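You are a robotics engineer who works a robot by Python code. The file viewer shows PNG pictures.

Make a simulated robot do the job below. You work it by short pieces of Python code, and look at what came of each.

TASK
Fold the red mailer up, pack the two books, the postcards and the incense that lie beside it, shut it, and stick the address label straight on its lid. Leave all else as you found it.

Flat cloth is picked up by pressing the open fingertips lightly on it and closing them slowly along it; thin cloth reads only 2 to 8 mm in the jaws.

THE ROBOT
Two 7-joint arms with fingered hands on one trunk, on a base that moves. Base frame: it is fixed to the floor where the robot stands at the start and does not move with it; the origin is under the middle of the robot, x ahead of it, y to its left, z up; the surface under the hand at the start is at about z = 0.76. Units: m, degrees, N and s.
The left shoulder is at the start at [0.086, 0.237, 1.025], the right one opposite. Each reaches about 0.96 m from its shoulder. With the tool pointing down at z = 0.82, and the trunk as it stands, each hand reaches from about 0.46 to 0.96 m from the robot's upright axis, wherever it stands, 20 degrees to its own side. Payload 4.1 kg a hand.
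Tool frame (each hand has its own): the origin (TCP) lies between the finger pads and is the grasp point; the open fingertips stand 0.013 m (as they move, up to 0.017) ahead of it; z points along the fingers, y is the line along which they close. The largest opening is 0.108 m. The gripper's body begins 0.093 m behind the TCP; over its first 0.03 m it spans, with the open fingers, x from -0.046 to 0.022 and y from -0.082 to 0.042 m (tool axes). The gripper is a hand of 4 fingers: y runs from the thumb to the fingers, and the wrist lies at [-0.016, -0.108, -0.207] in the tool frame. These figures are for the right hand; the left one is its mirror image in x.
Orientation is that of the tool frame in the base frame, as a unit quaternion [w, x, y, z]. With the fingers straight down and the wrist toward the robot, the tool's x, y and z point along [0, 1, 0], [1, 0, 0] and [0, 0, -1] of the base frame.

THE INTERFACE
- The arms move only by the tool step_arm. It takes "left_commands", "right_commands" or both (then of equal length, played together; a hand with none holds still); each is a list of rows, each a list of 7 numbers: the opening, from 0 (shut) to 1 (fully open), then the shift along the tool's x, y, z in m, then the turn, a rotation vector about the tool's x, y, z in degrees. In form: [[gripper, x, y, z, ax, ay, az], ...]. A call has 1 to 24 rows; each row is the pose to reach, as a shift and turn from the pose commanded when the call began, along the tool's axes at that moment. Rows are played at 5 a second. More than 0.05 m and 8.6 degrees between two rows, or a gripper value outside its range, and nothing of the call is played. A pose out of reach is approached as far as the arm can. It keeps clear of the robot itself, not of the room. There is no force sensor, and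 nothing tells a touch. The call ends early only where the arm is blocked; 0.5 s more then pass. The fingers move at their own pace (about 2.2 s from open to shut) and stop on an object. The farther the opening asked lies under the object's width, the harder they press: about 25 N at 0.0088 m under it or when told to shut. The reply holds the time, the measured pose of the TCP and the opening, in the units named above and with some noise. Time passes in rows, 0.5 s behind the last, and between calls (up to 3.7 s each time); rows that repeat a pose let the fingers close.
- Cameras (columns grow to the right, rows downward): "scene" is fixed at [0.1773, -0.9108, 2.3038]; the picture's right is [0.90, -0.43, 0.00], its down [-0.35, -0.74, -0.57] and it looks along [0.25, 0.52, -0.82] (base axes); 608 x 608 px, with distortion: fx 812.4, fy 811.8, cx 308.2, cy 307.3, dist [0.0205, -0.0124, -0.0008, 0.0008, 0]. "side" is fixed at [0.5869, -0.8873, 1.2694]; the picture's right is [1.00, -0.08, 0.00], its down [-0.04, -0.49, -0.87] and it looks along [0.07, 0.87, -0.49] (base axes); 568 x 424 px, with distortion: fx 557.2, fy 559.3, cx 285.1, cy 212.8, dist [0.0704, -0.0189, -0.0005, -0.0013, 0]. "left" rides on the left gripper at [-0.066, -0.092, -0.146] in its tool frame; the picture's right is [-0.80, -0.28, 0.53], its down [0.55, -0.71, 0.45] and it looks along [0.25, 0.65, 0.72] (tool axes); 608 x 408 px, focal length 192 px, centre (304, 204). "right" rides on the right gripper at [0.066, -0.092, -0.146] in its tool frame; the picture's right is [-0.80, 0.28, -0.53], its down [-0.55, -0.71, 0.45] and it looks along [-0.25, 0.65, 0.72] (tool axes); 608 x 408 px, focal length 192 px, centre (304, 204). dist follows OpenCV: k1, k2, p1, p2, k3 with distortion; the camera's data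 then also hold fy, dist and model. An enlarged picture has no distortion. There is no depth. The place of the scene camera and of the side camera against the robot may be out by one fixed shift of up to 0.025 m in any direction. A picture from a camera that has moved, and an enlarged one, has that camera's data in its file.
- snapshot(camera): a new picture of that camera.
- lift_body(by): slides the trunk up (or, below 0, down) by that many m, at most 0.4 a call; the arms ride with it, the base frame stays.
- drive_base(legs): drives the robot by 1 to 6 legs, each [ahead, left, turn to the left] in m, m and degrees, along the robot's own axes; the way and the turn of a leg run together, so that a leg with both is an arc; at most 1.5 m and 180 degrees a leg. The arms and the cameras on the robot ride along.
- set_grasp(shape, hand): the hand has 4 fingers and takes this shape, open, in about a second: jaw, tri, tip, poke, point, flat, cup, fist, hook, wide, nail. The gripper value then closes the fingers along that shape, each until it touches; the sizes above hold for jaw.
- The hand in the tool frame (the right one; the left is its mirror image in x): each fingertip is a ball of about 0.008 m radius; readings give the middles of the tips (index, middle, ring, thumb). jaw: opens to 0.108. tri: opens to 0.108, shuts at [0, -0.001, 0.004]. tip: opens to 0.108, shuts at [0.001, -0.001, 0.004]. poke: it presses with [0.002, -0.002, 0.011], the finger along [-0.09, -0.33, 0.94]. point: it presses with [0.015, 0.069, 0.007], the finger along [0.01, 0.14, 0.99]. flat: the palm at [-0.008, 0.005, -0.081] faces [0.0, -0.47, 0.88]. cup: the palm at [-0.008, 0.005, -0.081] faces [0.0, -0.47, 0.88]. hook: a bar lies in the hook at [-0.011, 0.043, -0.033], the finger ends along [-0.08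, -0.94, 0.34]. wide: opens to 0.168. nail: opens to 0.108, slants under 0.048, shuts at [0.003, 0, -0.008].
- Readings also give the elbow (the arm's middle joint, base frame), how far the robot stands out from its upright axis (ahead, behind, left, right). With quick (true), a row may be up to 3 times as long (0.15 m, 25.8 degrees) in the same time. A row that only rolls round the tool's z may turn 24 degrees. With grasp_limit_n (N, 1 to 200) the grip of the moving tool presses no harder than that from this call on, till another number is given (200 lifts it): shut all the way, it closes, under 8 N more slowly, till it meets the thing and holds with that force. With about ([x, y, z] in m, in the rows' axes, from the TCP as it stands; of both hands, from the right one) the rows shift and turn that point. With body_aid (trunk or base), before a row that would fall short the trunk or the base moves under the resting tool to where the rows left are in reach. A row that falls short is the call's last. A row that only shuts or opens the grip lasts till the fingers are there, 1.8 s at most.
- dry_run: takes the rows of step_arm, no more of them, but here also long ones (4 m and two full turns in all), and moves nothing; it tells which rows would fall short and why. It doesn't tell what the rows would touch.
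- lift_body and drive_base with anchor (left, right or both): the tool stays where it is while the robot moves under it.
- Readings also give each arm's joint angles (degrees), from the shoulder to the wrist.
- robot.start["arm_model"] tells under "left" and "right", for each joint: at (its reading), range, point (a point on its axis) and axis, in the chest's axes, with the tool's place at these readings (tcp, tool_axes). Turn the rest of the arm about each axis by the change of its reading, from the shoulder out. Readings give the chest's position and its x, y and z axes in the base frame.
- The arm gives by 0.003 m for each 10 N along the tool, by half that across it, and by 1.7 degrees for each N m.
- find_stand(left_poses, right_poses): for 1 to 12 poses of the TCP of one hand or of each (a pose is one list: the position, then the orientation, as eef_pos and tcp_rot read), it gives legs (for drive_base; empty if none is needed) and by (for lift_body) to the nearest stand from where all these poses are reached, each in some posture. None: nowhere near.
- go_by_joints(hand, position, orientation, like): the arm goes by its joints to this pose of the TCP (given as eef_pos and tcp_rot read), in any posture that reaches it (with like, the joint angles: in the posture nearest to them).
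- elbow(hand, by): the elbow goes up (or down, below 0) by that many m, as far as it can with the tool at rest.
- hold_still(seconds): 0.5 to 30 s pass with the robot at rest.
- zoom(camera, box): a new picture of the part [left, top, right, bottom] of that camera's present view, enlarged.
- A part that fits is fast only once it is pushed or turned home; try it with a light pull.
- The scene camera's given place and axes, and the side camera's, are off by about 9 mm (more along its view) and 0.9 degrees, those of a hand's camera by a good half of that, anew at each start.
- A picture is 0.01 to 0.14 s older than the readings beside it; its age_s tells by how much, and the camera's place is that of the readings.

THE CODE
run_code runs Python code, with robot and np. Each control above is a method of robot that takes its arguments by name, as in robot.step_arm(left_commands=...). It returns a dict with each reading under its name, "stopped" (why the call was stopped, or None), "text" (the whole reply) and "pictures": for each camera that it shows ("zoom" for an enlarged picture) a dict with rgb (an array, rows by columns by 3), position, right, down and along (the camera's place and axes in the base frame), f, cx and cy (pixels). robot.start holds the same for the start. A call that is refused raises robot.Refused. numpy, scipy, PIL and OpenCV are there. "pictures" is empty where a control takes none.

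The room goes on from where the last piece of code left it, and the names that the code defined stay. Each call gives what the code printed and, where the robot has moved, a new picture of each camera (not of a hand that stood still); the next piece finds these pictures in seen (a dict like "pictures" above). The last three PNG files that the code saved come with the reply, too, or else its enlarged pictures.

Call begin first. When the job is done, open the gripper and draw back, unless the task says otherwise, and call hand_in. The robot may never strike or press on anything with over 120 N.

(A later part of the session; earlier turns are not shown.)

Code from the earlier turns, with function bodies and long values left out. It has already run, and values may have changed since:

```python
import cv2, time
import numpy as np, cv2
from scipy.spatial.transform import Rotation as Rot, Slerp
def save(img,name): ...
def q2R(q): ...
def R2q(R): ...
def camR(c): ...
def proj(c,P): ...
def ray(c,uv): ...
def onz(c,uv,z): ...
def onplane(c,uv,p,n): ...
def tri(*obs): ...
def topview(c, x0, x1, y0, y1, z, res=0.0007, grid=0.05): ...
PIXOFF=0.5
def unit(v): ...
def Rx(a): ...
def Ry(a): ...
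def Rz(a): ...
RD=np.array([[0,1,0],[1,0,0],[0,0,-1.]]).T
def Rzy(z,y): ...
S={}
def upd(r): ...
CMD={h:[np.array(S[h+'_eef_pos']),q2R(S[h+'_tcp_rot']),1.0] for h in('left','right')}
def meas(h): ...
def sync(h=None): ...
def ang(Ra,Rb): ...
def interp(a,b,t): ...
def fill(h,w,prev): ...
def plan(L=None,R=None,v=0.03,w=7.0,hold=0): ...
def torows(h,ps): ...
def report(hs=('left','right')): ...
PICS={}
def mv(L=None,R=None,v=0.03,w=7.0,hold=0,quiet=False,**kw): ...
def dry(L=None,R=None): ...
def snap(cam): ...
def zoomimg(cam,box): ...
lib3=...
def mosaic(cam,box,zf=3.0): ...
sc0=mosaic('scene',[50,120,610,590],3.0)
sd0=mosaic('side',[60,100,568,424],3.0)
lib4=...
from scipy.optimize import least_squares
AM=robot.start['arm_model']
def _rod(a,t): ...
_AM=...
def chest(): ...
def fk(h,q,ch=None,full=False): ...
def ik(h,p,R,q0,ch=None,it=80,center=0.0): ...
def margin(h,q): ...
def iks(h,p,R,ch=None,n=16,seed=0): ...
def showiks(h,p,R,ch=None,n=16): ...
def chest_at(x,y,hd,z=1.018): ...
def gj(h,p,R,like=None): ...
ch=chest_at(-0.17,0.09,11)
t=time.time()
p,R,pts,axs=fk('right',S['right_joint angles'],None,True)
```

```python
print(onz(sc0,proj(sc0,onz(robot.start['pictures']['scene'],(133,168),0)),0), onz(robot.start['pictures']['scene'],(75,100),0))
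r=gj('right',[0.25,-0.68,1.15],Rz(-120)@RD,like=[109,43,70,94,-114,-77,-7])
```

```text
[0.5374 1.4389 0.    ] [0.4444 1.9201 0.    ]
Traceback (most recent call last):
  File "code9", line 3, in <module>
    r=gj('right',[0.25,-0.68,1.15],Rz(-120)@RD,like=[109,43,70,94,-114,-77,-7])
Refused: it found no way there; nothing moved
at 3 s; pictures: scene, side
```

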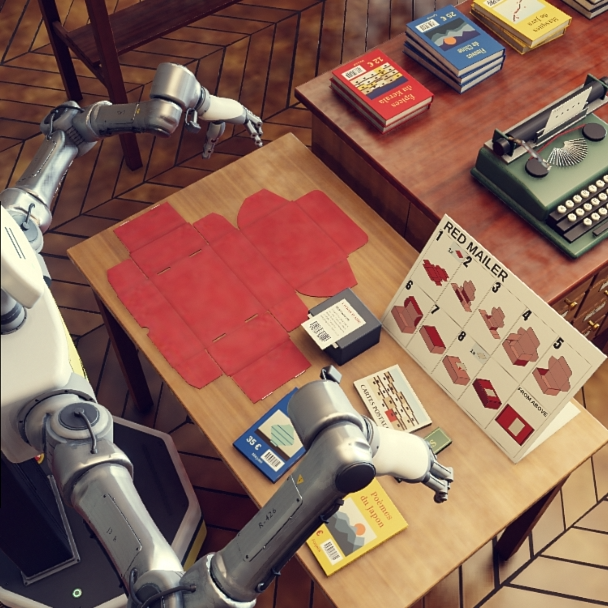

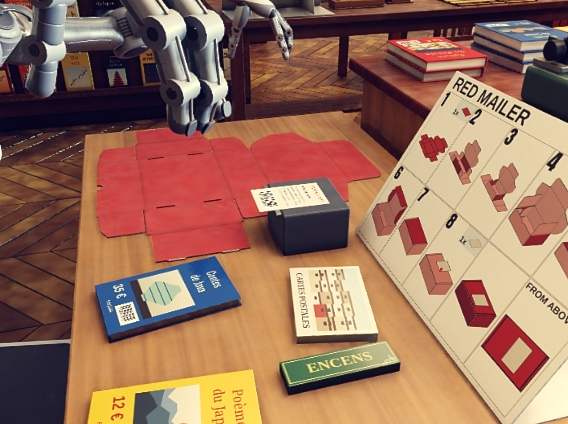

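```python
def drive(legs,**kw):
    b0=np.array(S['robot x, y, heading']); r=upd(robot.drive_base(legs=legs,**kw)); PICS.update(r['pictures'])
    sync(); print(r['stopped'],S['robot x, y, heading']); return r
def drive_to(x,y,hd,**kw):
    b=S['robot x, y, heading']; d=Rz(-b[2])@np.array([x-b[0],y-b[1],0]); dh=hd-b[2]
    d=Rz(-dh/2)@d
    return drive([[float(d[0]),float(d[1]),float(dh)]],**kw)
r=drive_to(-0.17,0.09,11.3)
print(r['text'])
```

```text
None [-0.1766, 0.0814, 10.9]
time_s: 5.3
left_eef_pos: [0.355, 0.5488, 0.9558]
left_tcp_rot: [-0.001, 0.638, 0.77, -0.001]
left_grip_width: 0.1077
left_shape: jaw
left_fingertips: [[-0.0096, 0.0606, 0.0035], [0.0097, 0.0616, 0.0035], [0.0283, 0.062, 0.0003], [0.0081, -0.0604, 0.0021]]
left_joint angles: [45.2, 68.3, -13.5, 125.9, 65.5, -99.3, 50.4]
left_elbow: [-0.0019, 0.6914, 0.9665]
right_eef_pos: [0.42, -0.3594, 1.1531]
right_tcp_rot: [0.001, 0.815, 0.579, -0.002]
right_grip_width: 0.1077
right_shape: jaw
right_fingertips: [[0.0089, 0.0607, 0.0037], [-0.0105, 0.0626, 0.004], [-0.028, 0.0613, 0.0003], [-0.0067, -0.0616, 0.0026]]
right_joint angles: [74.2, 105.0, -31.8, 86.5, -95.5, 99.9, -148.8]
right_elbow: [0.0608, -0.4742, 1.1629]
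trunk travel left (down, up): [-0.525, 0.415]
robot x, y, heading: [-0.1766, 0.0814, 10.9]
stands out: [0.689, 0.288, 0.646, 0.662]
chest position: [-0.159, 0.0907, 1.0205]
chest axes: [[0.9824, 0.1862, -0.0172], [-0.1862, 0.9825, -0.0005], [0.0168, 0.0037, 0.9999]]
at 5 s; pictures: scene, right, left, side
```

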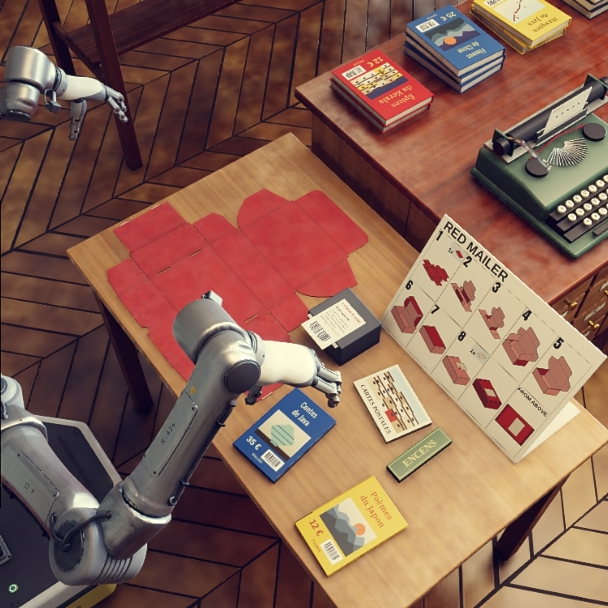

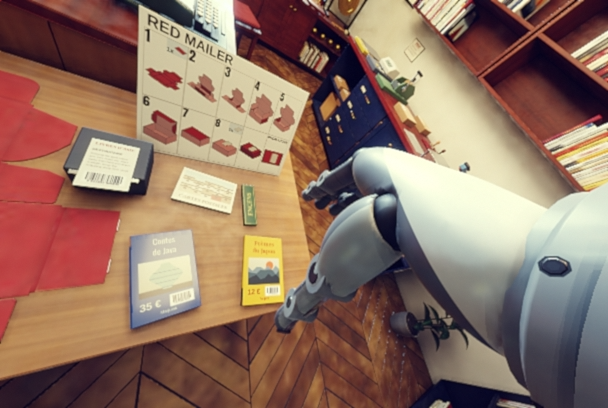

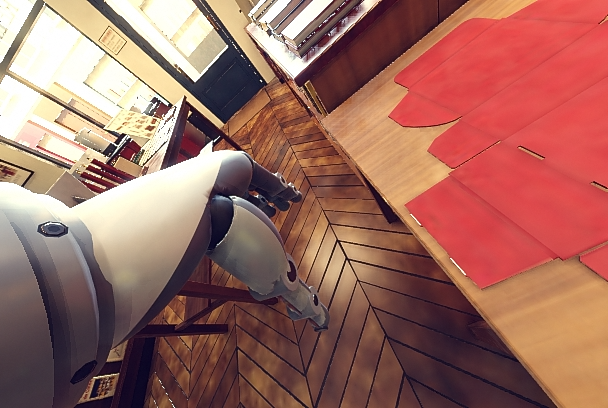

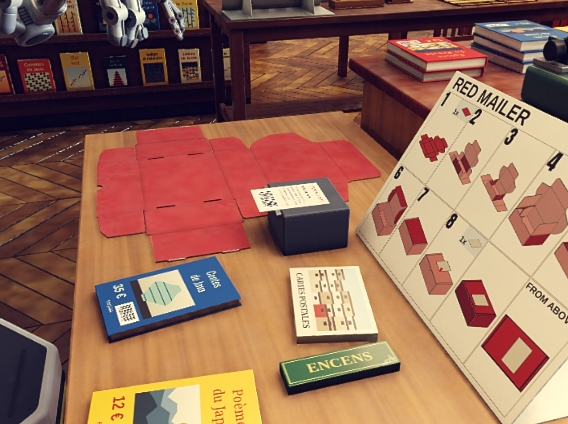

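```python
upd(robot.hold_still(seconds=1.5)); sync(); print(S['chest axes'],S['chest position'])
VIEWS=[]
def grab(h,zf=2.0):
    box=[0,0,440,408] if h=='right' else [168,0,608,408]
    upd(robot.hold_still(seconds=0.6))
    m=mosaic(h,box,zf); VIEWS.append(m); return m
grab('right')
RT=Rz(11.3)@RD
mv(R=[([0.50,-0.33,0.98],RT)]); grab('right')
mv(R=[([0.55,-0.15,1.0],Rz(10)@RT)]); grab('right')
mv(R=[([0.48,-0.25,1.0],Rz(45)@RT)]); grab('right')
mv(R=[([0.45,0.02,0.95],Rz(25)@RT)]); grab('right')
mv(R=[([0.45,-0.1,0.98],Rz(0)@RT@Rx(-20))]); grab('right')
save(np.vstack([np.hstack([cv2.resize(v['rgb'],(500,460)) for v in VIEWS[i:i+3]]) for i in(0,3)]),'a.png')
```

```text
[[0.9824, 0.1861, -0.0165], [-0.1861, 0.9825, 0.0], [0.0162, 0.0031, 0.9999]] [-0.1575, 0.0899, 1.0201]
  right p [ 0.4862 -0.3365  0.9984] err mm [-13.8  -6.5  18.4] rot err 4.1 w 0.1077 q [38.8, 104.7, -24.7, 88.7, -79.8, 66.1, -172.2]
  right p [ 0.5468 -0.1596  1.0195] err mm [-3.2 -9.6 19.5] rot err 3.7 w 0.1077 q [67.5, 77.4, -32.1, 86.3, -98.7, 84.1, -163.9]
  right p [ 0.5363 -0.1743  1.0189] err mm [56.3 75.7 18.9] rot err 32.9 w 0.1077 q [64.0, 79.9, -29.8, 86.4, -93.7, 82.2, -171.4]
  right p [0.6585 0.0687 0.971 ] err mm [208.5  48.7  21. ] rot err 33.3 w 0.1077 q [86.4, 44.2, -48.4, 62.5, -122.3, 84.8, -141.6]
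  right p [ 0.593  -0.0316  1.0006] err mm [143.   68.4  20.6] rot err 33.0 w 0.1077 q [85.3, 59.9, -52.7, 97.9, -138.1, 101.1, -105.4]
at 20 s; pictures: scene, right, side, a.png
```

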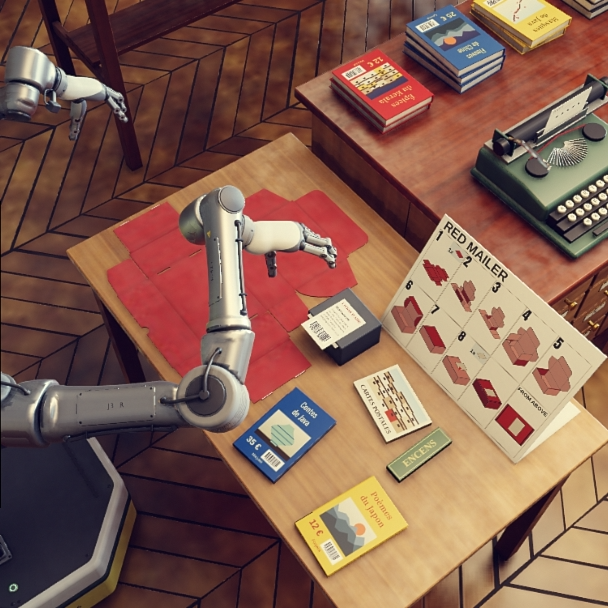

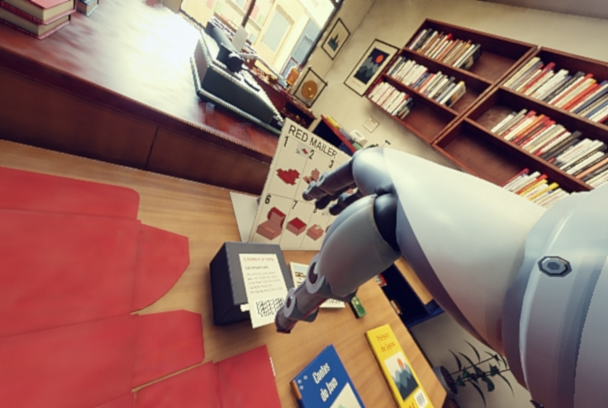

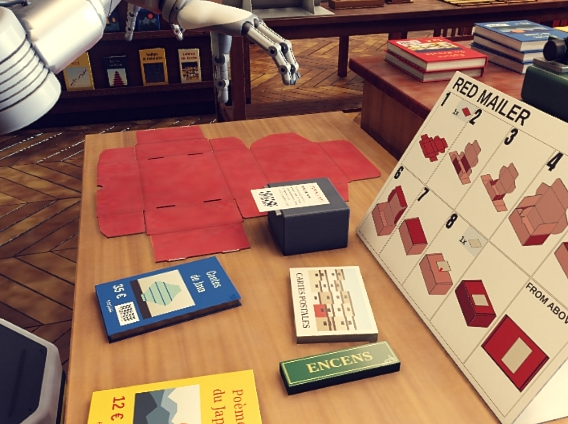

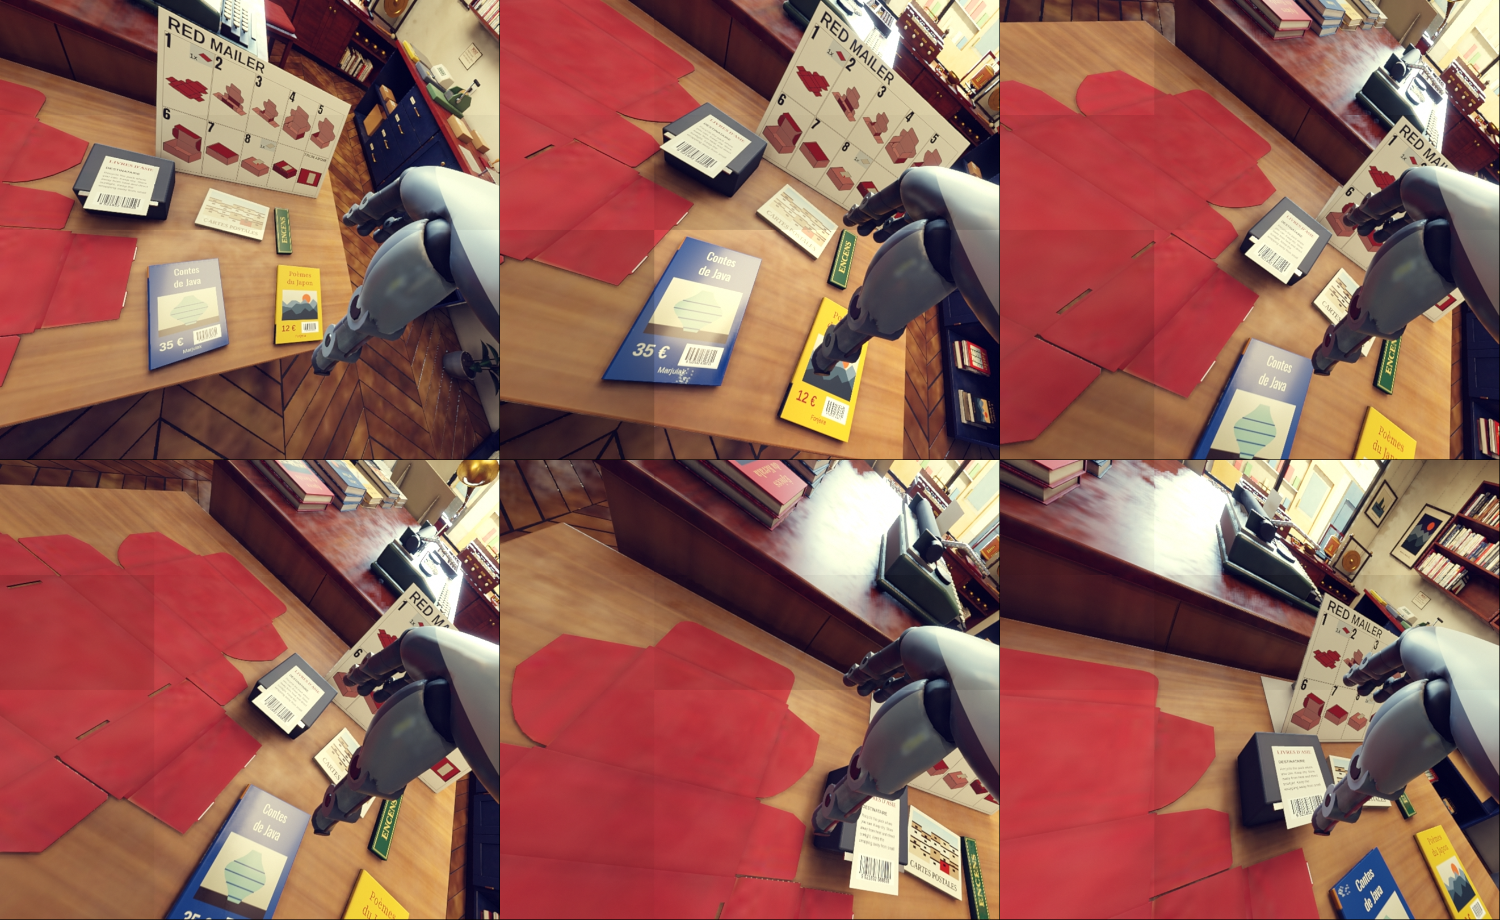

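```python
lib5=r'''
class Halt(Exception): pass
def mv(L=None,R=None,v=0.03,w=7.0,hold=0,quiet=False,check=True,tol=0.012,**kw):
    out=plan(L,R,v,w,hold); n=len(next(iter(out.values())))
    for i in range(0,n,24):
        args={h+'_commands':torows(h,out[h][i:i+24]) for h in out}
        if check:
            d=robot.dry_run(**args)
            if 'every row is in reach' not in d['text']:
                print('DRY (rows from %d of %d):'%(i,n),d['text']); raise Halt('dry run')
        r=upd(robot.step_arm(**args,**kw)); PICS.update(r['pictures'])
        for h in out: CMD[h]=list(out[h][min(i+24,n)-1])
        extra=[l for l in r['text'].split('\n') if not l.startswith(('time_s','left_','right_','trunk travel','robot x','stands out','chest ','left joints allow','right joints allow','at '))]
        if extra: print('NOTE:',extra)
        bad=any(np.linalg.norm(meas(h)[0]-CMD[h][0])>tol or ang(meas(h)[1],CMD[h][1])>5 for h in out)
        if r['stopped'] or bad or any('short' in l for l in extra):
            print('STOPPED:',r['stopped']); report(out.keys())
            for h in out: sync(h)
            raise Halt('stopped')
    if not quiet: report(out.keys())
    return True
'''
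open('lib5.py','w').write(lib5); exec(lib5)
sync()
print(S['text'])
r=dry(R=[([0.48,-0.25,1.0],Rz(45)@RT)])
for a in(-45,0,45,90,135): print(a); showiks('right',[0.46,0.05,0.88],Rz(a)@RT)
```

```text
time_s: 20.3
left_eef_pos: [0.354, 0.5476, 0.9555]
left_tcp_rot: [-0.001, 0.638, 0.77, -0.001]
left_grip_width: 0.1077
left_shape: jaw
left_fingertips: [[-0.0096, 0.0606, 0.0035], [0.0097, 0.0616, 0.0035], [0.0283, 0.062, 0.0003], [0.0081, -0.0604, 0.0021]]
left_joint angles: [45.6, 68.4, -13.4, 126.0, 65.9, -99.7, 50.6]
left_elbow: [0.0, 0.6915, 0.9635]
right_eef_pos: [0.5931, -0.0316, 1.0006]
right_tcp_rot: [0.143, 0.815, 0.552, 0.098]
right_grip_width: 0.1077
right_shape: jaw
right_fingertips: [[0.0089, 0.0607, 0.0037], [-0.0105, 0.0626, 0.004], [-0.028, 0.0613, 0.0003], [-0.0067, -0.0616, 0.0026]]
right_joint angles: [85.4, 59.9, -52.8, 97.7, -138.0, 101.2, -105.6]
right_elbow: [0.2929, -0.2974, 1.0986]
trunk travel left (down, up): [-0.525, 0.415]
robot x, y, heading: [-0.1763, 0.0815, 10.9]
stands out: [0.8, 0.288, 0.646, 0.541]
chest position: [-0.1581, 0.0921, 1.0159]
chest axes: [[0.9824, 0.186, -0.0177], [-0.186, 0.9825, -0.0011], [0.0172, 0.0044, 0.9998]]
right hand would fall short: row 1 (row 1: joint 7 at its end (1 is at the shoulder); short by 0.092 m and 30.0 degrees; another posture of the arm reaches the last pose; with body_aid the robot looks for a place from which the rows are in reach)
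right fingertips at the last pose, as now bent (base frame): [[0.506, -0.195, 0.995], [0.522, -0.204, 0.995], [0.537, -0.214, 0.999], [0.451, -0.305, 0.997]]
-45
right [ 115.   51. -105.  102.  -98.   84.  -64.] margin 31 elbow [ 0.3  -0.2   1.22]
right [ 112.   54. -105.  125.   77.  -88.  137.] margin 19 elbow [ 0.3  -0.22  1.21]
0
right [ 100.   66.  -87.  110. -108.   67. -108.] margin 34 elbow [ 0.29 -0.3   1.16]
right [ 89.  66. -82. 131.  58. -76.  90.] margin 13 elbow [ 0.29 -0.32  1.11]
45
right [ 68.  67. -54. 124.  77. -63.  29.] margin 20 elbow [ 0.27 -0.36  1.03]
right [ 122.   66. -133.  104.  -46.   20.  162.] margin 10 elbow [ 0.25 -0.29  1.24]
right [133. -17. 145. 123. 113.  85.  57.] margin 2 elbow [0.17 0.18 1.18]
90
right [ 87.  65. -85.  86. -46.  61. 116.] margin 54 elbow [ 0.3  -0.32  1.1 ]
right [ 71.  61. -50. 106. 112. -72. -32.] margin 38 elbow [ 0.3  -0.33  1.03]
right [ 125.   -8.  139.   82.  -86. -102. -131.] margin 8 elbow [0.23 0.13 1.18]
right [129.  -6. 145. 106.  87.  97.  27.] margin 2 elbow [0.22 0.12 1.2 ]
135
right [ 94.  53. -95.  69. -36.  88.  72.] margin 27 elbow [ 0.33 -0.24  1.11]
right [ 86.  53. -66.  86. 133. -92. -81.] margin 23 elbow [ 0.33 -0.25  1.08]
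right [125.  -3. 144.  87.  63. 106.  -1.] margin 3 elbow [0.25 0.1  1.19]
at 20 s; pictures: scene, side
```

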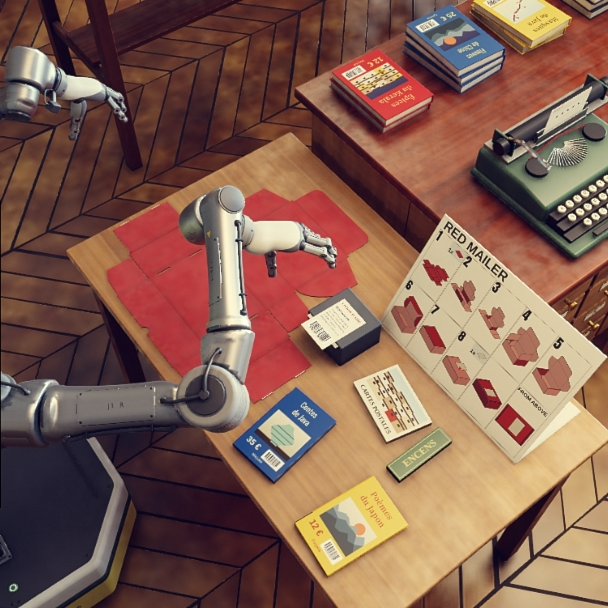

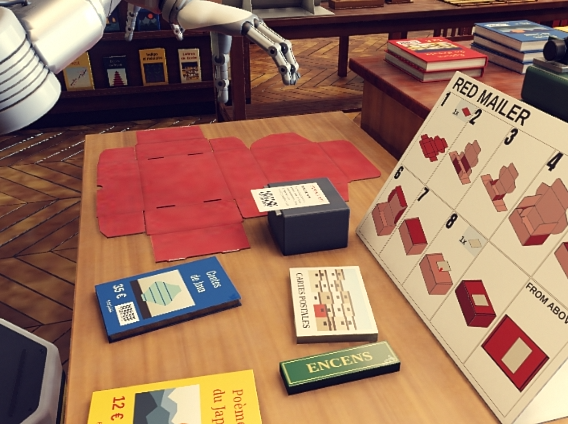

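```python
mv(R=[([0.45,-0.10,1.08],RT)])
o=showiks('right',[0.45,-0.10,1.08],RT)
try:
    r=gj('right',[0.45,-0.10,1.08],Rz(20)@RT,like=[70,65,-45,120,70,-85,50])
except robot.Refused as e: print(e)
```

```text
right p [ 0.449  -0.1004  1.0778] err mm [-1.  -0.4 -2.2] rot err 0.2 w 0.1077 q [80.7, 80.4, -36.5, 101.7, -95.7, 95.0, -141.2]
right [ 108.   88.  -76.  102.  -86.   79. -141.] margin 31 elbow [ 0.17 -0.41  1.2 ]
right [104.  90. -71. 125.  90. -79.  61.] margin 19 elbow [ 0.17 -0.41  1.19]
right [136. -10. 111. 102. -89. -84. -63.] margin 13 elbow [0.17 0.14 1.24]
right [140. -11. 117. 125.  93.  81.  95.] margin 12 elbow [0.16 0.15 1.26]
  right p [ 0.4513 -0.0992  1.0797] err mm [ 1.3  0.8 -0.3] rot err 0.3 w 0.1078 q [79.0, 86.1, -38.8, 121.0, 95.9, -82.5, 38.1]
at 27 s; pictures: scene, right, side
```

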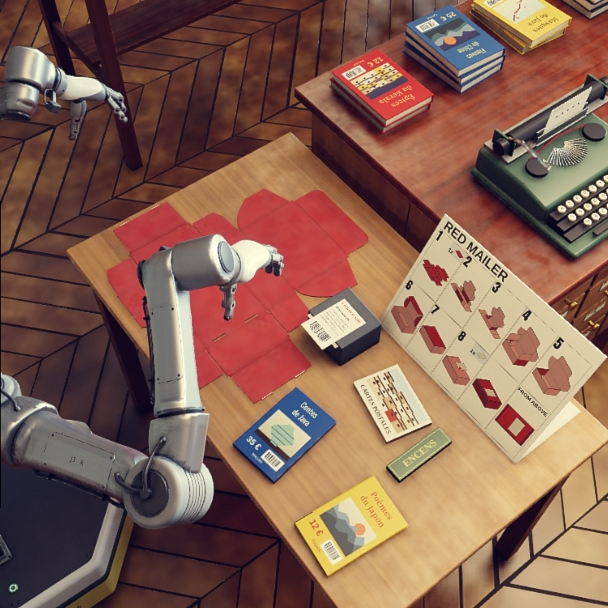

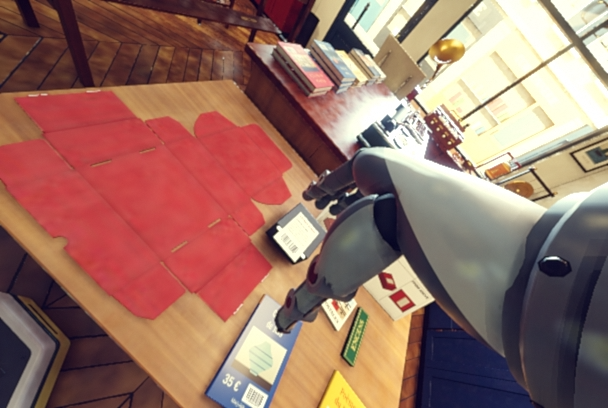

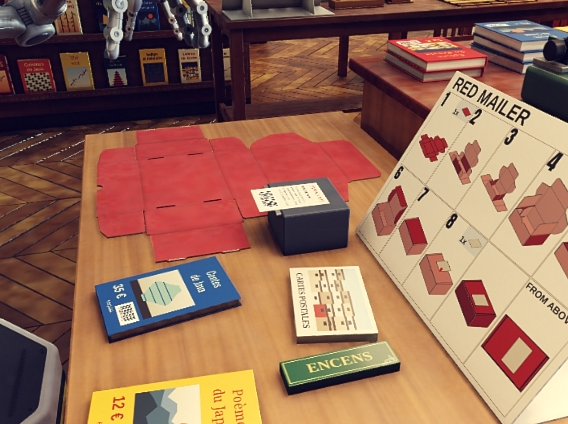

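```python
grab('right')
mv(R=[([0.46,0.08,0.92],Rz(20)@RT)]); grab('right')
mv(R=[([0.52,0.05,0.93],Rz(80)@RT)]); grab('right')
mv(R=[([0.40,-0.05,0.90],Rz(45)@RT)]); grab('right')
mv(R=[([0.45,-0.05,1.0],Rz(20)@RT),([0.35,-0.35,1.0],Rz(20)@RT)])
grab('left')
mv(L=[([0.45,0.36,0.93],Rz(-20)@RT)]); grab('left')
mv(L=[([0.50,0.30,0.95],Rz(-75)@RT)]); grab('left')
mv(L=[([0.55,0.12,0.98],Rz(-40)@RT)]); grab('left')
mv(L=[([0.58,0.20,0.95],Rz(-5)@RT)]); grab('left')
mv(L=[([0.42,0.45,0.88],Rz(-45)@RT)]); grab('left')
print(len(VIEWS))
save(np.vstack([np.hstack([cv2.resize(v['rgb'],(380,350)) for v in VIEWS[i:i+5]]) for i in(6,11)]),'a.png')
```

```text
right p [0.4612 0.0796 0.9201] err mm [ 1.2 -0.4  0.1] rot err 0.5 w 0.1078 q [73.7, 59.9, -54.4, 127.0, 64.3, -81.5, 61.5]
  right p [0.5191 0.0502 0.9287] err mm [-0.9  0.2 -1.3] rot err 0.2 w 0.1078 q [73.1, 56.6, -44.1, 95.8, 106.7, -78.2, -26.1]
  right p [ 0.4007 -0.0496  0.8995] err mm [ 0.7  0.4 -0.5] rot err 0.2 w 0.1078 q [56.9, 85.8, -42.2, 136.4, 87.1, -59.1, 22.7]
  right p [ 0.3505 -0.3477  1.    ] err mm [0.5 2.3 0. ] rot err 0.3 w 0.1078 q [60.3, 132.0, -53.6, 121.9, 129.1, -50.4, -12.4]
  left p [0.4482 0.3606 0.9312] err mm [-1.8  0.6  1.2] rot err 0.3 w 0.1077 q [61.8, 46.8, -32.8, 118.3, 57.8, -97.0, 46.6]
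  left p [0.4981 0.2996 0.9505] err mm [-1.9 -0.4  0.5] rot err 0.2 w 0.1077 q [71.9, 38.2, -30.5, 91.4, 87.7, -90.1, -13.2]
  left p [0.5476 0.1179 0.9803] err mm [-2.4 -2.1  0.3] rot err 0.3 w 0.1077 q [84.4, 19.9, -43.6, 85.4, 59.5, -87.8, 33.2]
  left p [0.5792 0.2013 0.9498] err mm [-0.8  1.3 -0.2] rot err 0.2 w 0.1077 q [81.5, 21.4, -46.9, 83.9, 44.3, -97.2, 59.5]
  left p [0.4217 0.4498 0.8789] err mm [ 1.7 -0.2 -1.1] rot err 0.2 w 0.1077 q [49.4, 58.7, -25.2, 115.0, 76.6, -80.8, 10.6]
16
at 53 s; pictures: scene, right, left, side, a.png
```

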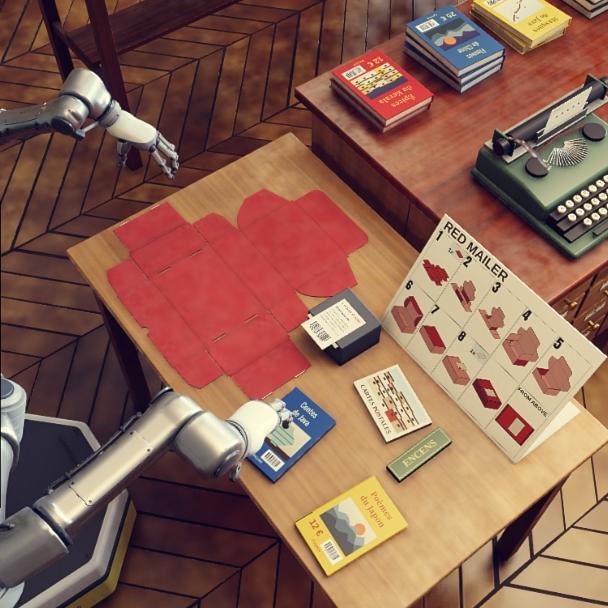

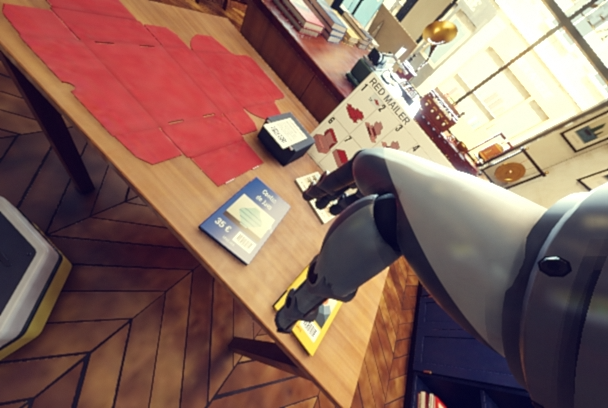

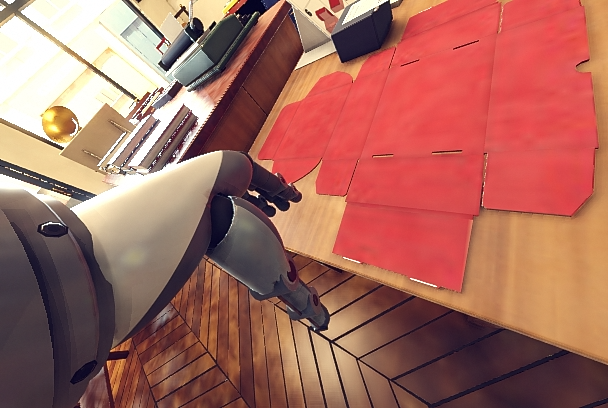

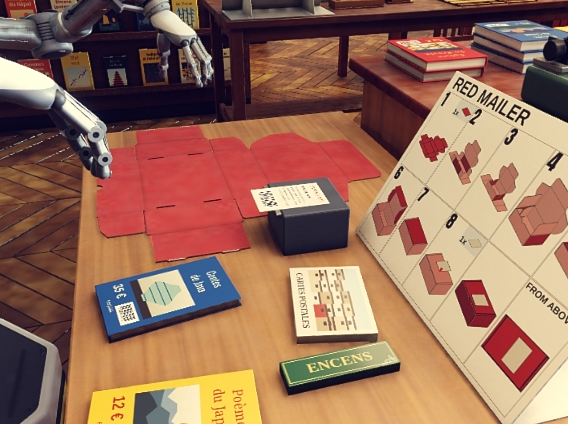

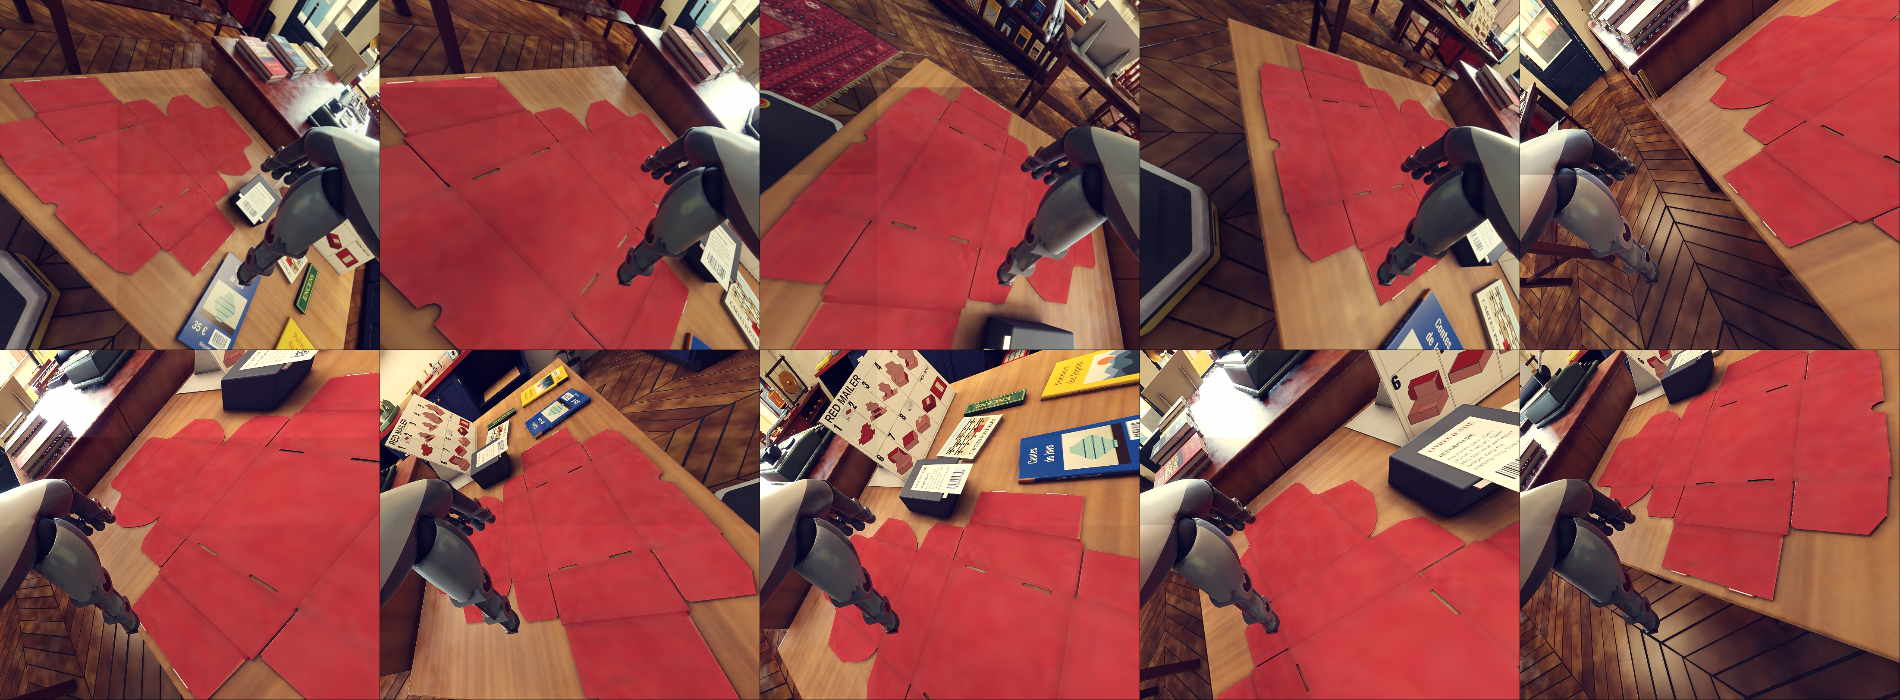

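```python
import pickle
pickle.dump((VIEWS,sc0,sd0),open('views.pkl','wb'))
sc1=mosaic('scene',[50,120,610,590],3.0); sc1['cam']='scene'; sc0['cam']='scene'; sd0['cam']='side'
CAL={k:np.zeros(6) for k in('left','right','scene','side')}
def cor(c,cam=None,cal=None):
    cam=cam or c['cam']; x=(cal or CAL)[cam]; R=camR(c); d=dict(c)
    R2=R@Rot.from_rotvec(x[3:]).as_matrix(); d['position']=np.array(c['position'])+R@x[:3]
    d['right'],d['down'],d['along']=R2.T; return d
def patch(c,P,half,res):
    n=int(round(half/res)); g=np.arange(-n,n+1)*res
    Q=np.stack(np.broadcast_arrays(P[0]-g[:,None],P[1]-g[None,:],P[2]),-1)
    uv=proj(c,Q).astype(np.float32); H,W=c['rgb'].shape[:2]
    dep=(Q-c['position'])@c['along']
    ok=dep.min()>0.03 and 4<uv[n,n,0]<W-4 and 4<uv[n,n,1]<H-4
    return cv2.remap(c['rgb'],uv[...,0]-PIXOFF,uv[...,1]-PIXOFF,cv2.INTER_LINEAR,borderMode=cv2.BORDER_REPLICATE),ok
def chan(im,kind):
    im=im.astype(np.float32)
    if kind=='blank': return cv2.GaussianBlur(np.clip((im[...,0]-1.6*im[...,1])/(im[...,0]+60),0,0.3),(0,0),1)
    return cv2.GaussianBlur(im.mean(-1),(0,0),1.2)
# features picked in the scene top view (px of the 0.6 mm map)
px=[(186,366),(300,286),(678,212),(812,240),(218,616),(240,716),(345,560),(904,580),(78,769),(133,1024),(226,727),(283,1005),(323,1111),(303,1009),(662,1060),(987,972),(966,873),(1126,819),(1073,565),(922,585),(982,858),(386,735),(397,788),(417,881),(429,934),(776,655),(786,707),(806,800),(817,853),(863,1028),(600,95),(300,165),(747,474),(352,552)]
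F=[dict(P=np.array([0.92-v*0.0006,0.56-u*0.0006,0.76]),kind='blank') for u,v in px]
for nm,z,reg in[('label',0.84,None),('blue',0.78,None)]: pass
tv=topview(sc1,0.2,0.92,-0.62,0.1,0.76,0.0006); save(tv,'a.png')
save(np.hstack([topview(VIEWS[i],0.2,0.92,-0.3,0.56,0.76,0.0014) for i in(2,6,13)]),'b.png')
```

```text
at 53 s; pictures: a.png, b.png
```

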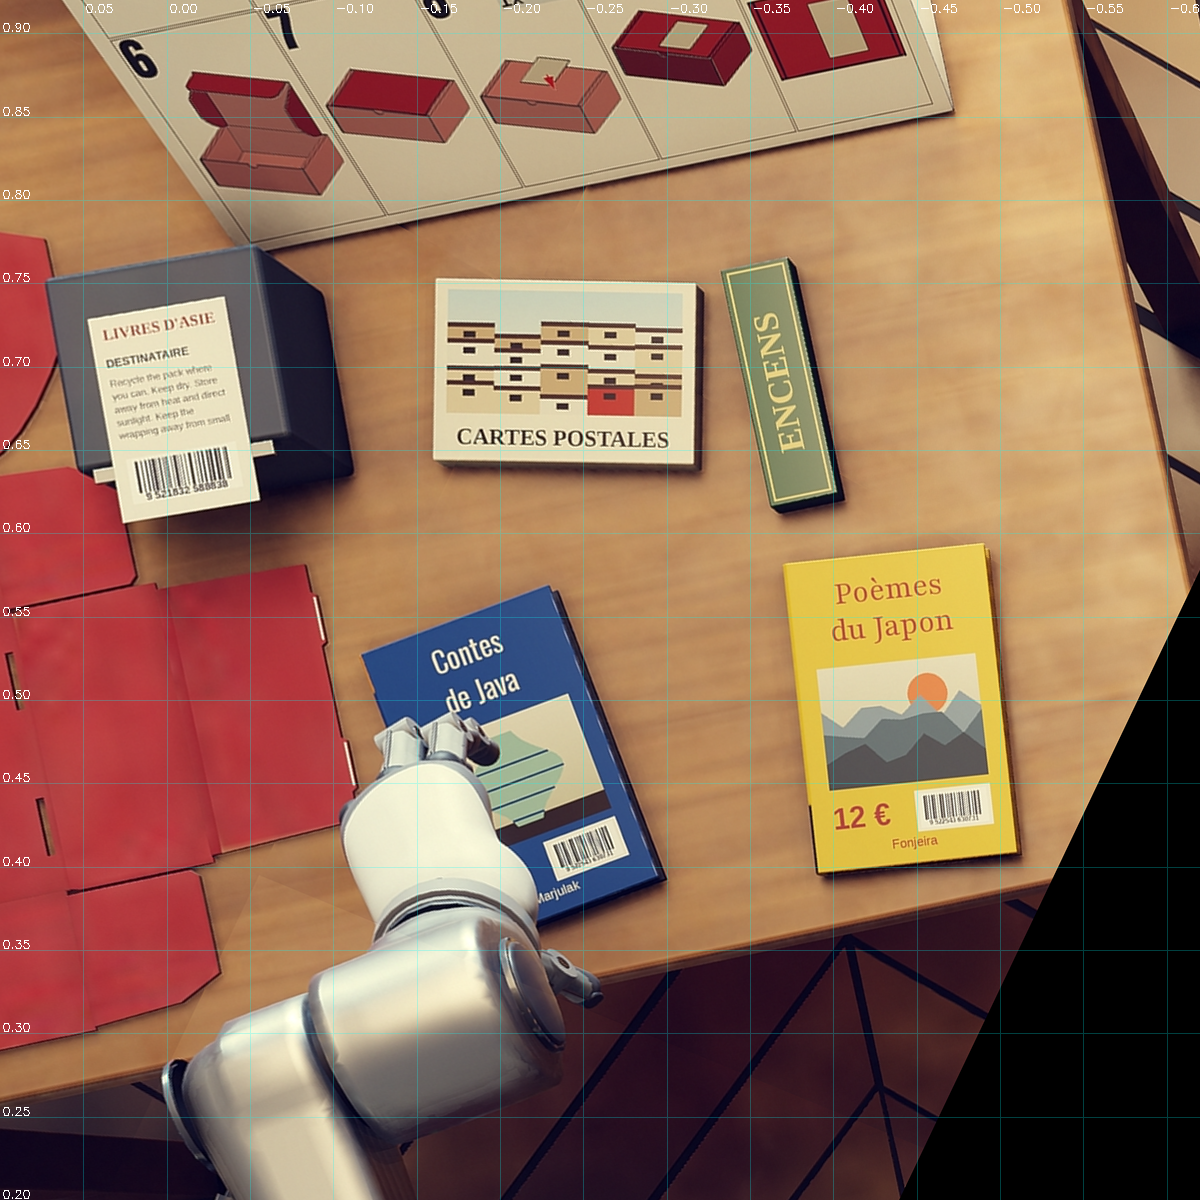

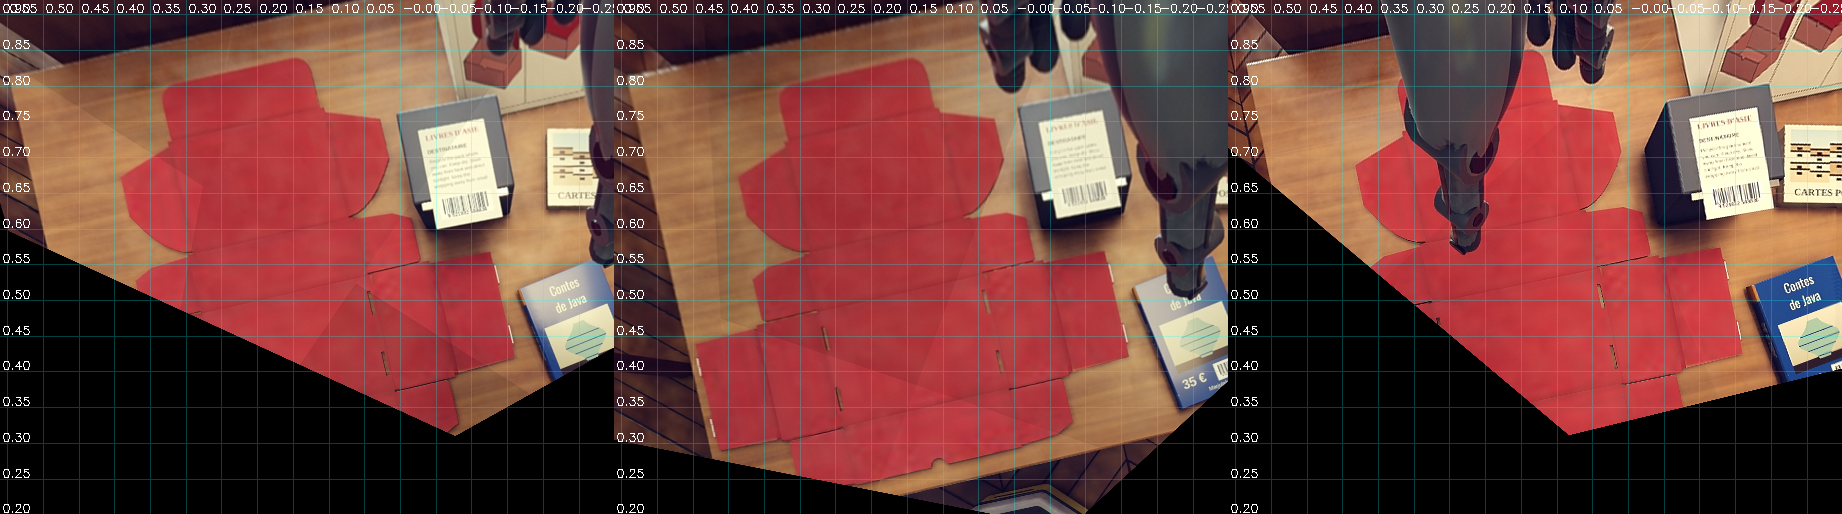

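```python
def tvP(u,v,z,y1=0.1):
    P=np.array([0.92-v*0.0006,y1-u*0.0006,0.76]); return proj(sc0,P),z
ex=[tvP(u,v,0.835) for u,v in[(120,330),(200,318),(150,480),(220,465),(140,360)]]+[tvP(u,v,0.775) for u,v in[(470,430),(660,438),(610,400),(470,335),(655,338)]]+[tvP(u,v,0.775) for u,v in[(765,325),(792,440),(850,595),(935,620),(928,690),(860,815),(955,805)]]+[tvP(u,v,0.78) for u,v in[(445,660),(565,700),(585,845),(505,680)]]
CAL={k:np.zeros(6) for k in('left','right','scene','side')}
CAL['scene'][:3]=camR(sc0).T@np.array([-0.015,-0.052,0])
F=[dict(uv=proj(sc0,np.array([0.92-v*0.0006,0.56-u*0.0006,0.76])),kind='blank',z=0.76) for u,v in px]+[dict(uv=uv,kind='tex',z=z) for uv,z in ex]
for f in F: f['P']=onz(cor(sc0),f['uv'],f['z'])
ALL=[sd0]+VIEWS
def match(search,thr,half=0.018,res=0.0005):
    obs=[]; cs=[cor(v) for v in ALL]; ref=cor(sc0)
    for j,f in enumerate(F):
        P0=onz(ref,f['uv'],f['P'][2])
        T,_=patch(ref,P0,half,res); T=chan(T,f['kind'])
        for i,c in enumerate(cs):
            I,ok=patch(c,f['P'],half+search,res)
            if not ok: continue
            m=cv2.matchTemplate(chan(I,f['kind']),T,cv2.TM_CCOEFF_NORMED); _,mx,_,(u,v)=cv2.minMaxLoc(m)
            if mx<thr or u in(0,m.shape[1]-1) or v in(0,m.shape[0]-1): continue
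            du=0.5*(m[v,u-1]-m[v,u+1])/(m[v,u-1]-2*m[v,u]+m[v,u+1]-1e-9); dv=0.5*(m[v-1,u]-m[v+1,u])/(m[v-1,u]-2*m[v,u]+m[v+1,u]-1e-9)
            n=(m.shape[0]-1)/2; Q=f['P']+np.array([-(v+dv-n)*res,-(u+du-n)*res,0])
            obs.append((j,i,proj(c,Q),mx))
    return obs
KEYS=['left','right','scene','side']
def ba(obs,fs=0.001):
    nF=len(F); byv={}
    for j,i,uv,mx in obs: byv.setdefault(i,[]).append((j,uv))
    byv[-1]=[(j,f['uv']) for j,f in enumerate(F)]
    byv={i:(np.array([j for j,_ in o]),np.array([uv for _,uv in o])) for i,o in byv.items()}
    z0=np.array([f['z'] for f in F])
    def res(x,split=False):
        cal={k:x[6*i:6*i+6] for i,k in enumerate(KEYS)}; P=x[24:].reshape(-1,3); out={}
        for i,(js,uv) in byv.items():
            c=cor(sc0 if i<0 else ALL[i],cal=cal); d=(P[js]-c['position'])@c['along']
            out[i]=((proj(c,P[js])-uv)*d[:,None]/c['f'])
        if split: return out
        pri=np.concatenate([cal[k]/np.array([s]*3+[a]*3)*0.0005 for k,s,a in[('left',.004,.008),('right',.004,.008),('scene',.02,.015),('side',.02,.015)]])
        return np.concatenate([o.ravel() for o in out.values()]+[pri,(P[:,2]-z0)*0.01])
    x0=np.concatenate([CAL[k] for k in KEYS]+[f['P'] for f in F])
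    s=least_squares(res,x0,loss='cauchy',f_scale=fs,x_scale=0.01,max_nfev=30)
    for i,k in enumerate(KEYS): CAL[k]=s.x[6*i:6*i+6]
    for f,P in zip(F,s.x[24:].reshape(-1,3)): f['P']=P
    o=res(s.x,True); print(len(obs),{i:(len(v),round(float(np.median(np.linalg.norm(v,axis=1)))*1000,2)) for i,v in o.items()})
    return o
t=time.time()
obs=match(0.025,0.75); ba(obs,0.004)
obs=match(0.012,0.75); ba(obs,0.0015)
obs=match(0.005,0.8,half=0.014); o=ba(obs,0.0007); print(time.time()-t)
for k in KEYS: print(k,CAL[k][:3]*1000,np.degrees(CAL[k][3:]))
for j,f in enumerate(F): print(j,f['kind'],f['P'],sum(1 for o in obs if o[0]==j))
```

```text
411 {3: (28, 0.82), 4: (32, 0.87), 5: (19, 1.44), 7: (38, 1.27), 8: (28, 0.88), 10: (36, 2.73), 11: (16, 0.74), 14: (27, 0.71), 15: (18, 0.6), 16: (28, 1.23), 9: (26, 1.6), 12: (26, 1.2), 1: (19, 2.3), 2: (22, 1.43), 6: (13, 0.76), 0: (4, 0.99), 13: (31, 0.96), -1: (55, 0.48)}
406 {3: (28, 0.74), 4: (32, 0.77), 5: (17, 0.66), 7: (39, 1.15), 8: (27, 0.97), 10: (29, 2.23), 11: (16, 0.37), 13: (36, 0.92), 14: (28, 0.43), 16: (27, 0.93), 12: (24, 0.57), 15: (17, 0.48), 1: (24, 1.35), 2: (22, 1.08), 6: (14, 0.42), 9: (23, 0.7), 0: (3, 0.85), -1: (55, 0.28)}
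399 {3: (29, 0.78), 4: (32, 0.56), 5: (18, 0.51), 7: (40, 0.94), 8: (28, 0.8), 10: (28, 2.38), 11: (16, 0.31), 13: (35, 0.99), 14: (27, 0.29), 16: (27, 0.82), 12: (24, 0.56), 15: (16, 0.26), 1: (24, 0.94), 2: (21, 1.29), 6: (12, 0.42), 9: (21, 0.72), 0: (1, 0.01), -1: (55, 0.24)}
33.65709590911865
left [-2.6438 -3.1325 -5.5389] [ 0.1015 -0.1169 -0.1272]
right [ 2.4419 -5.3468 -1.2723] [-0.5207  1.0157  0.6674]
scene [-1.0682 15.6834 26.3223] [-0.6839  0.4543 -0.2209]
side [-11.0744  -0.9943  -1.6954] [ 0.0558 -0.5271 -0.0561]
0 blank [0.6873 0.379  0.768 ] 10
1 blank [0.7344 0.3143 0.7676] 10
2 blank [0.7778 0.098  0.7676] 13
3 blank [0.7618 0.0211 0.7673] 5
4 blank [0.5425 0.3608 0.7679] 11
5 blank [0.485  0.3488 0.767 ] 10
6 blank [0.5759 0.2889 0.7667] 11
7 blank [ 0.5643 -0.0322  0.7678] 13
8 blank [0.4539 0.441  0.7674] 8
9 blank [0.3067 0.4099 0.767 ] 5
10 blank [0.4787 0.357  0.7666] 9
11 blank [0.3176 0.3237 0.7675] 8
12 blank [0.2568 0.3069 0.76  ] 0
13 blank [0.3153 0.3123 0.7675] 8
14 blank [0.2852 0.1072 0.7671] 6
15 blank [ 0.3373 -0.0806  0.7684] 5
16 blank [ 0.3944 -0.0682  0.7685] 9
17 blank [ 0.4261 -0.1597  0.769 ] 8
18 blank [ 0.5731 -0.1295  0.7684] 12
19 blank [ 0.5614 -0.0425  0.7678] 13
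20 blank [ 0.403  -0.0774  0.7684] 9
21 blank [0.4757 0.2654 0.7668] 9
22 blank [0.4435 0.2588 0.7669] 7
23 blank [0.3906 0.2476 0.7669] 7
24 blank [0.3588 0.2403 0.7673] 6
25 blank [0.521  0.041  0.7672] 12
26 blank [0.4903 0.0354 0.7673] 11
27 blank [0.4369 0.0239 0.7676] 8
28 blank [0.4058 0.0176 0.7673] 8
29 blank [ 0.3037 -0.0086  0.767 ] 5
30 blank [0.8445 0.1417 0.769 ] 12
31 blank [0.8042 0.3132 0.7688] 10
32 blank [0.6259 0.0585 0.7672] 13
33 blank [0.5805 0.2848 0.7668] 11
34 tex [ 0.6837 -0.0661  0.8416] 11
35 tex [ 0.6903 -0.1099  0.8418] 11
36 tex [ 0.6005 -0.0827  0.8421] 10
37 tex [ 0.6089 -0.121   0.8422] 10
38 tex [ 0.6669 -0.0771  0.8416] 12
39 tex [ 0.6482 -0.2299  0.7803] 8
40 tex [ 0.6457 -0.3369  0.775 ] 0
41 tex [ 0.6658 -0.3104  0.78  ] 7
42 tex [ 0.7032 -0.2298  0.78  ] 8
43 tex [ 0.7018 -0.336   0.7801] 5
44 tex [ 0.7114 -0.3975  0.775 ] 0
45 tex [ 0.6447 -0.413   0.775 ] 0
46 tex [ 0.554  -0.4478  0.7791] 5
47 tex [ 0.5397 -0.4967  0.779 ] 2
48 tex [ 0.4992 -0.4927  0.779 ] 4
49 tex [ 0.4272 -0.4522  0.775 ] 0
50 tex [ 0.4321 -0.5082  0.7795] 2
51 tex [ 0.5156 -0.2155  0.78  ] 0
52 tex [ 0.4926 -0.2842  0.78  ] 0
53 tex [ 0.4089 -0.296   0.7808] 2
54 tex [ 0.5041 -0.2498  0.78  ] 0
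at 53 s; pictures: none, as the robot has not moved
```

```python
CAL['side']=np.zeros(6)
a=topview(cor(sd0),0.2,0.9,-0.6,0.5,0.7673,0.001); b=topview(cor(sc0),0.2,0.9,-0.6,0.5,0.7673,0.001)
save(np.vstack([a,b]),'a.png')
```

```text
at 53 s; pictures: a.png
```

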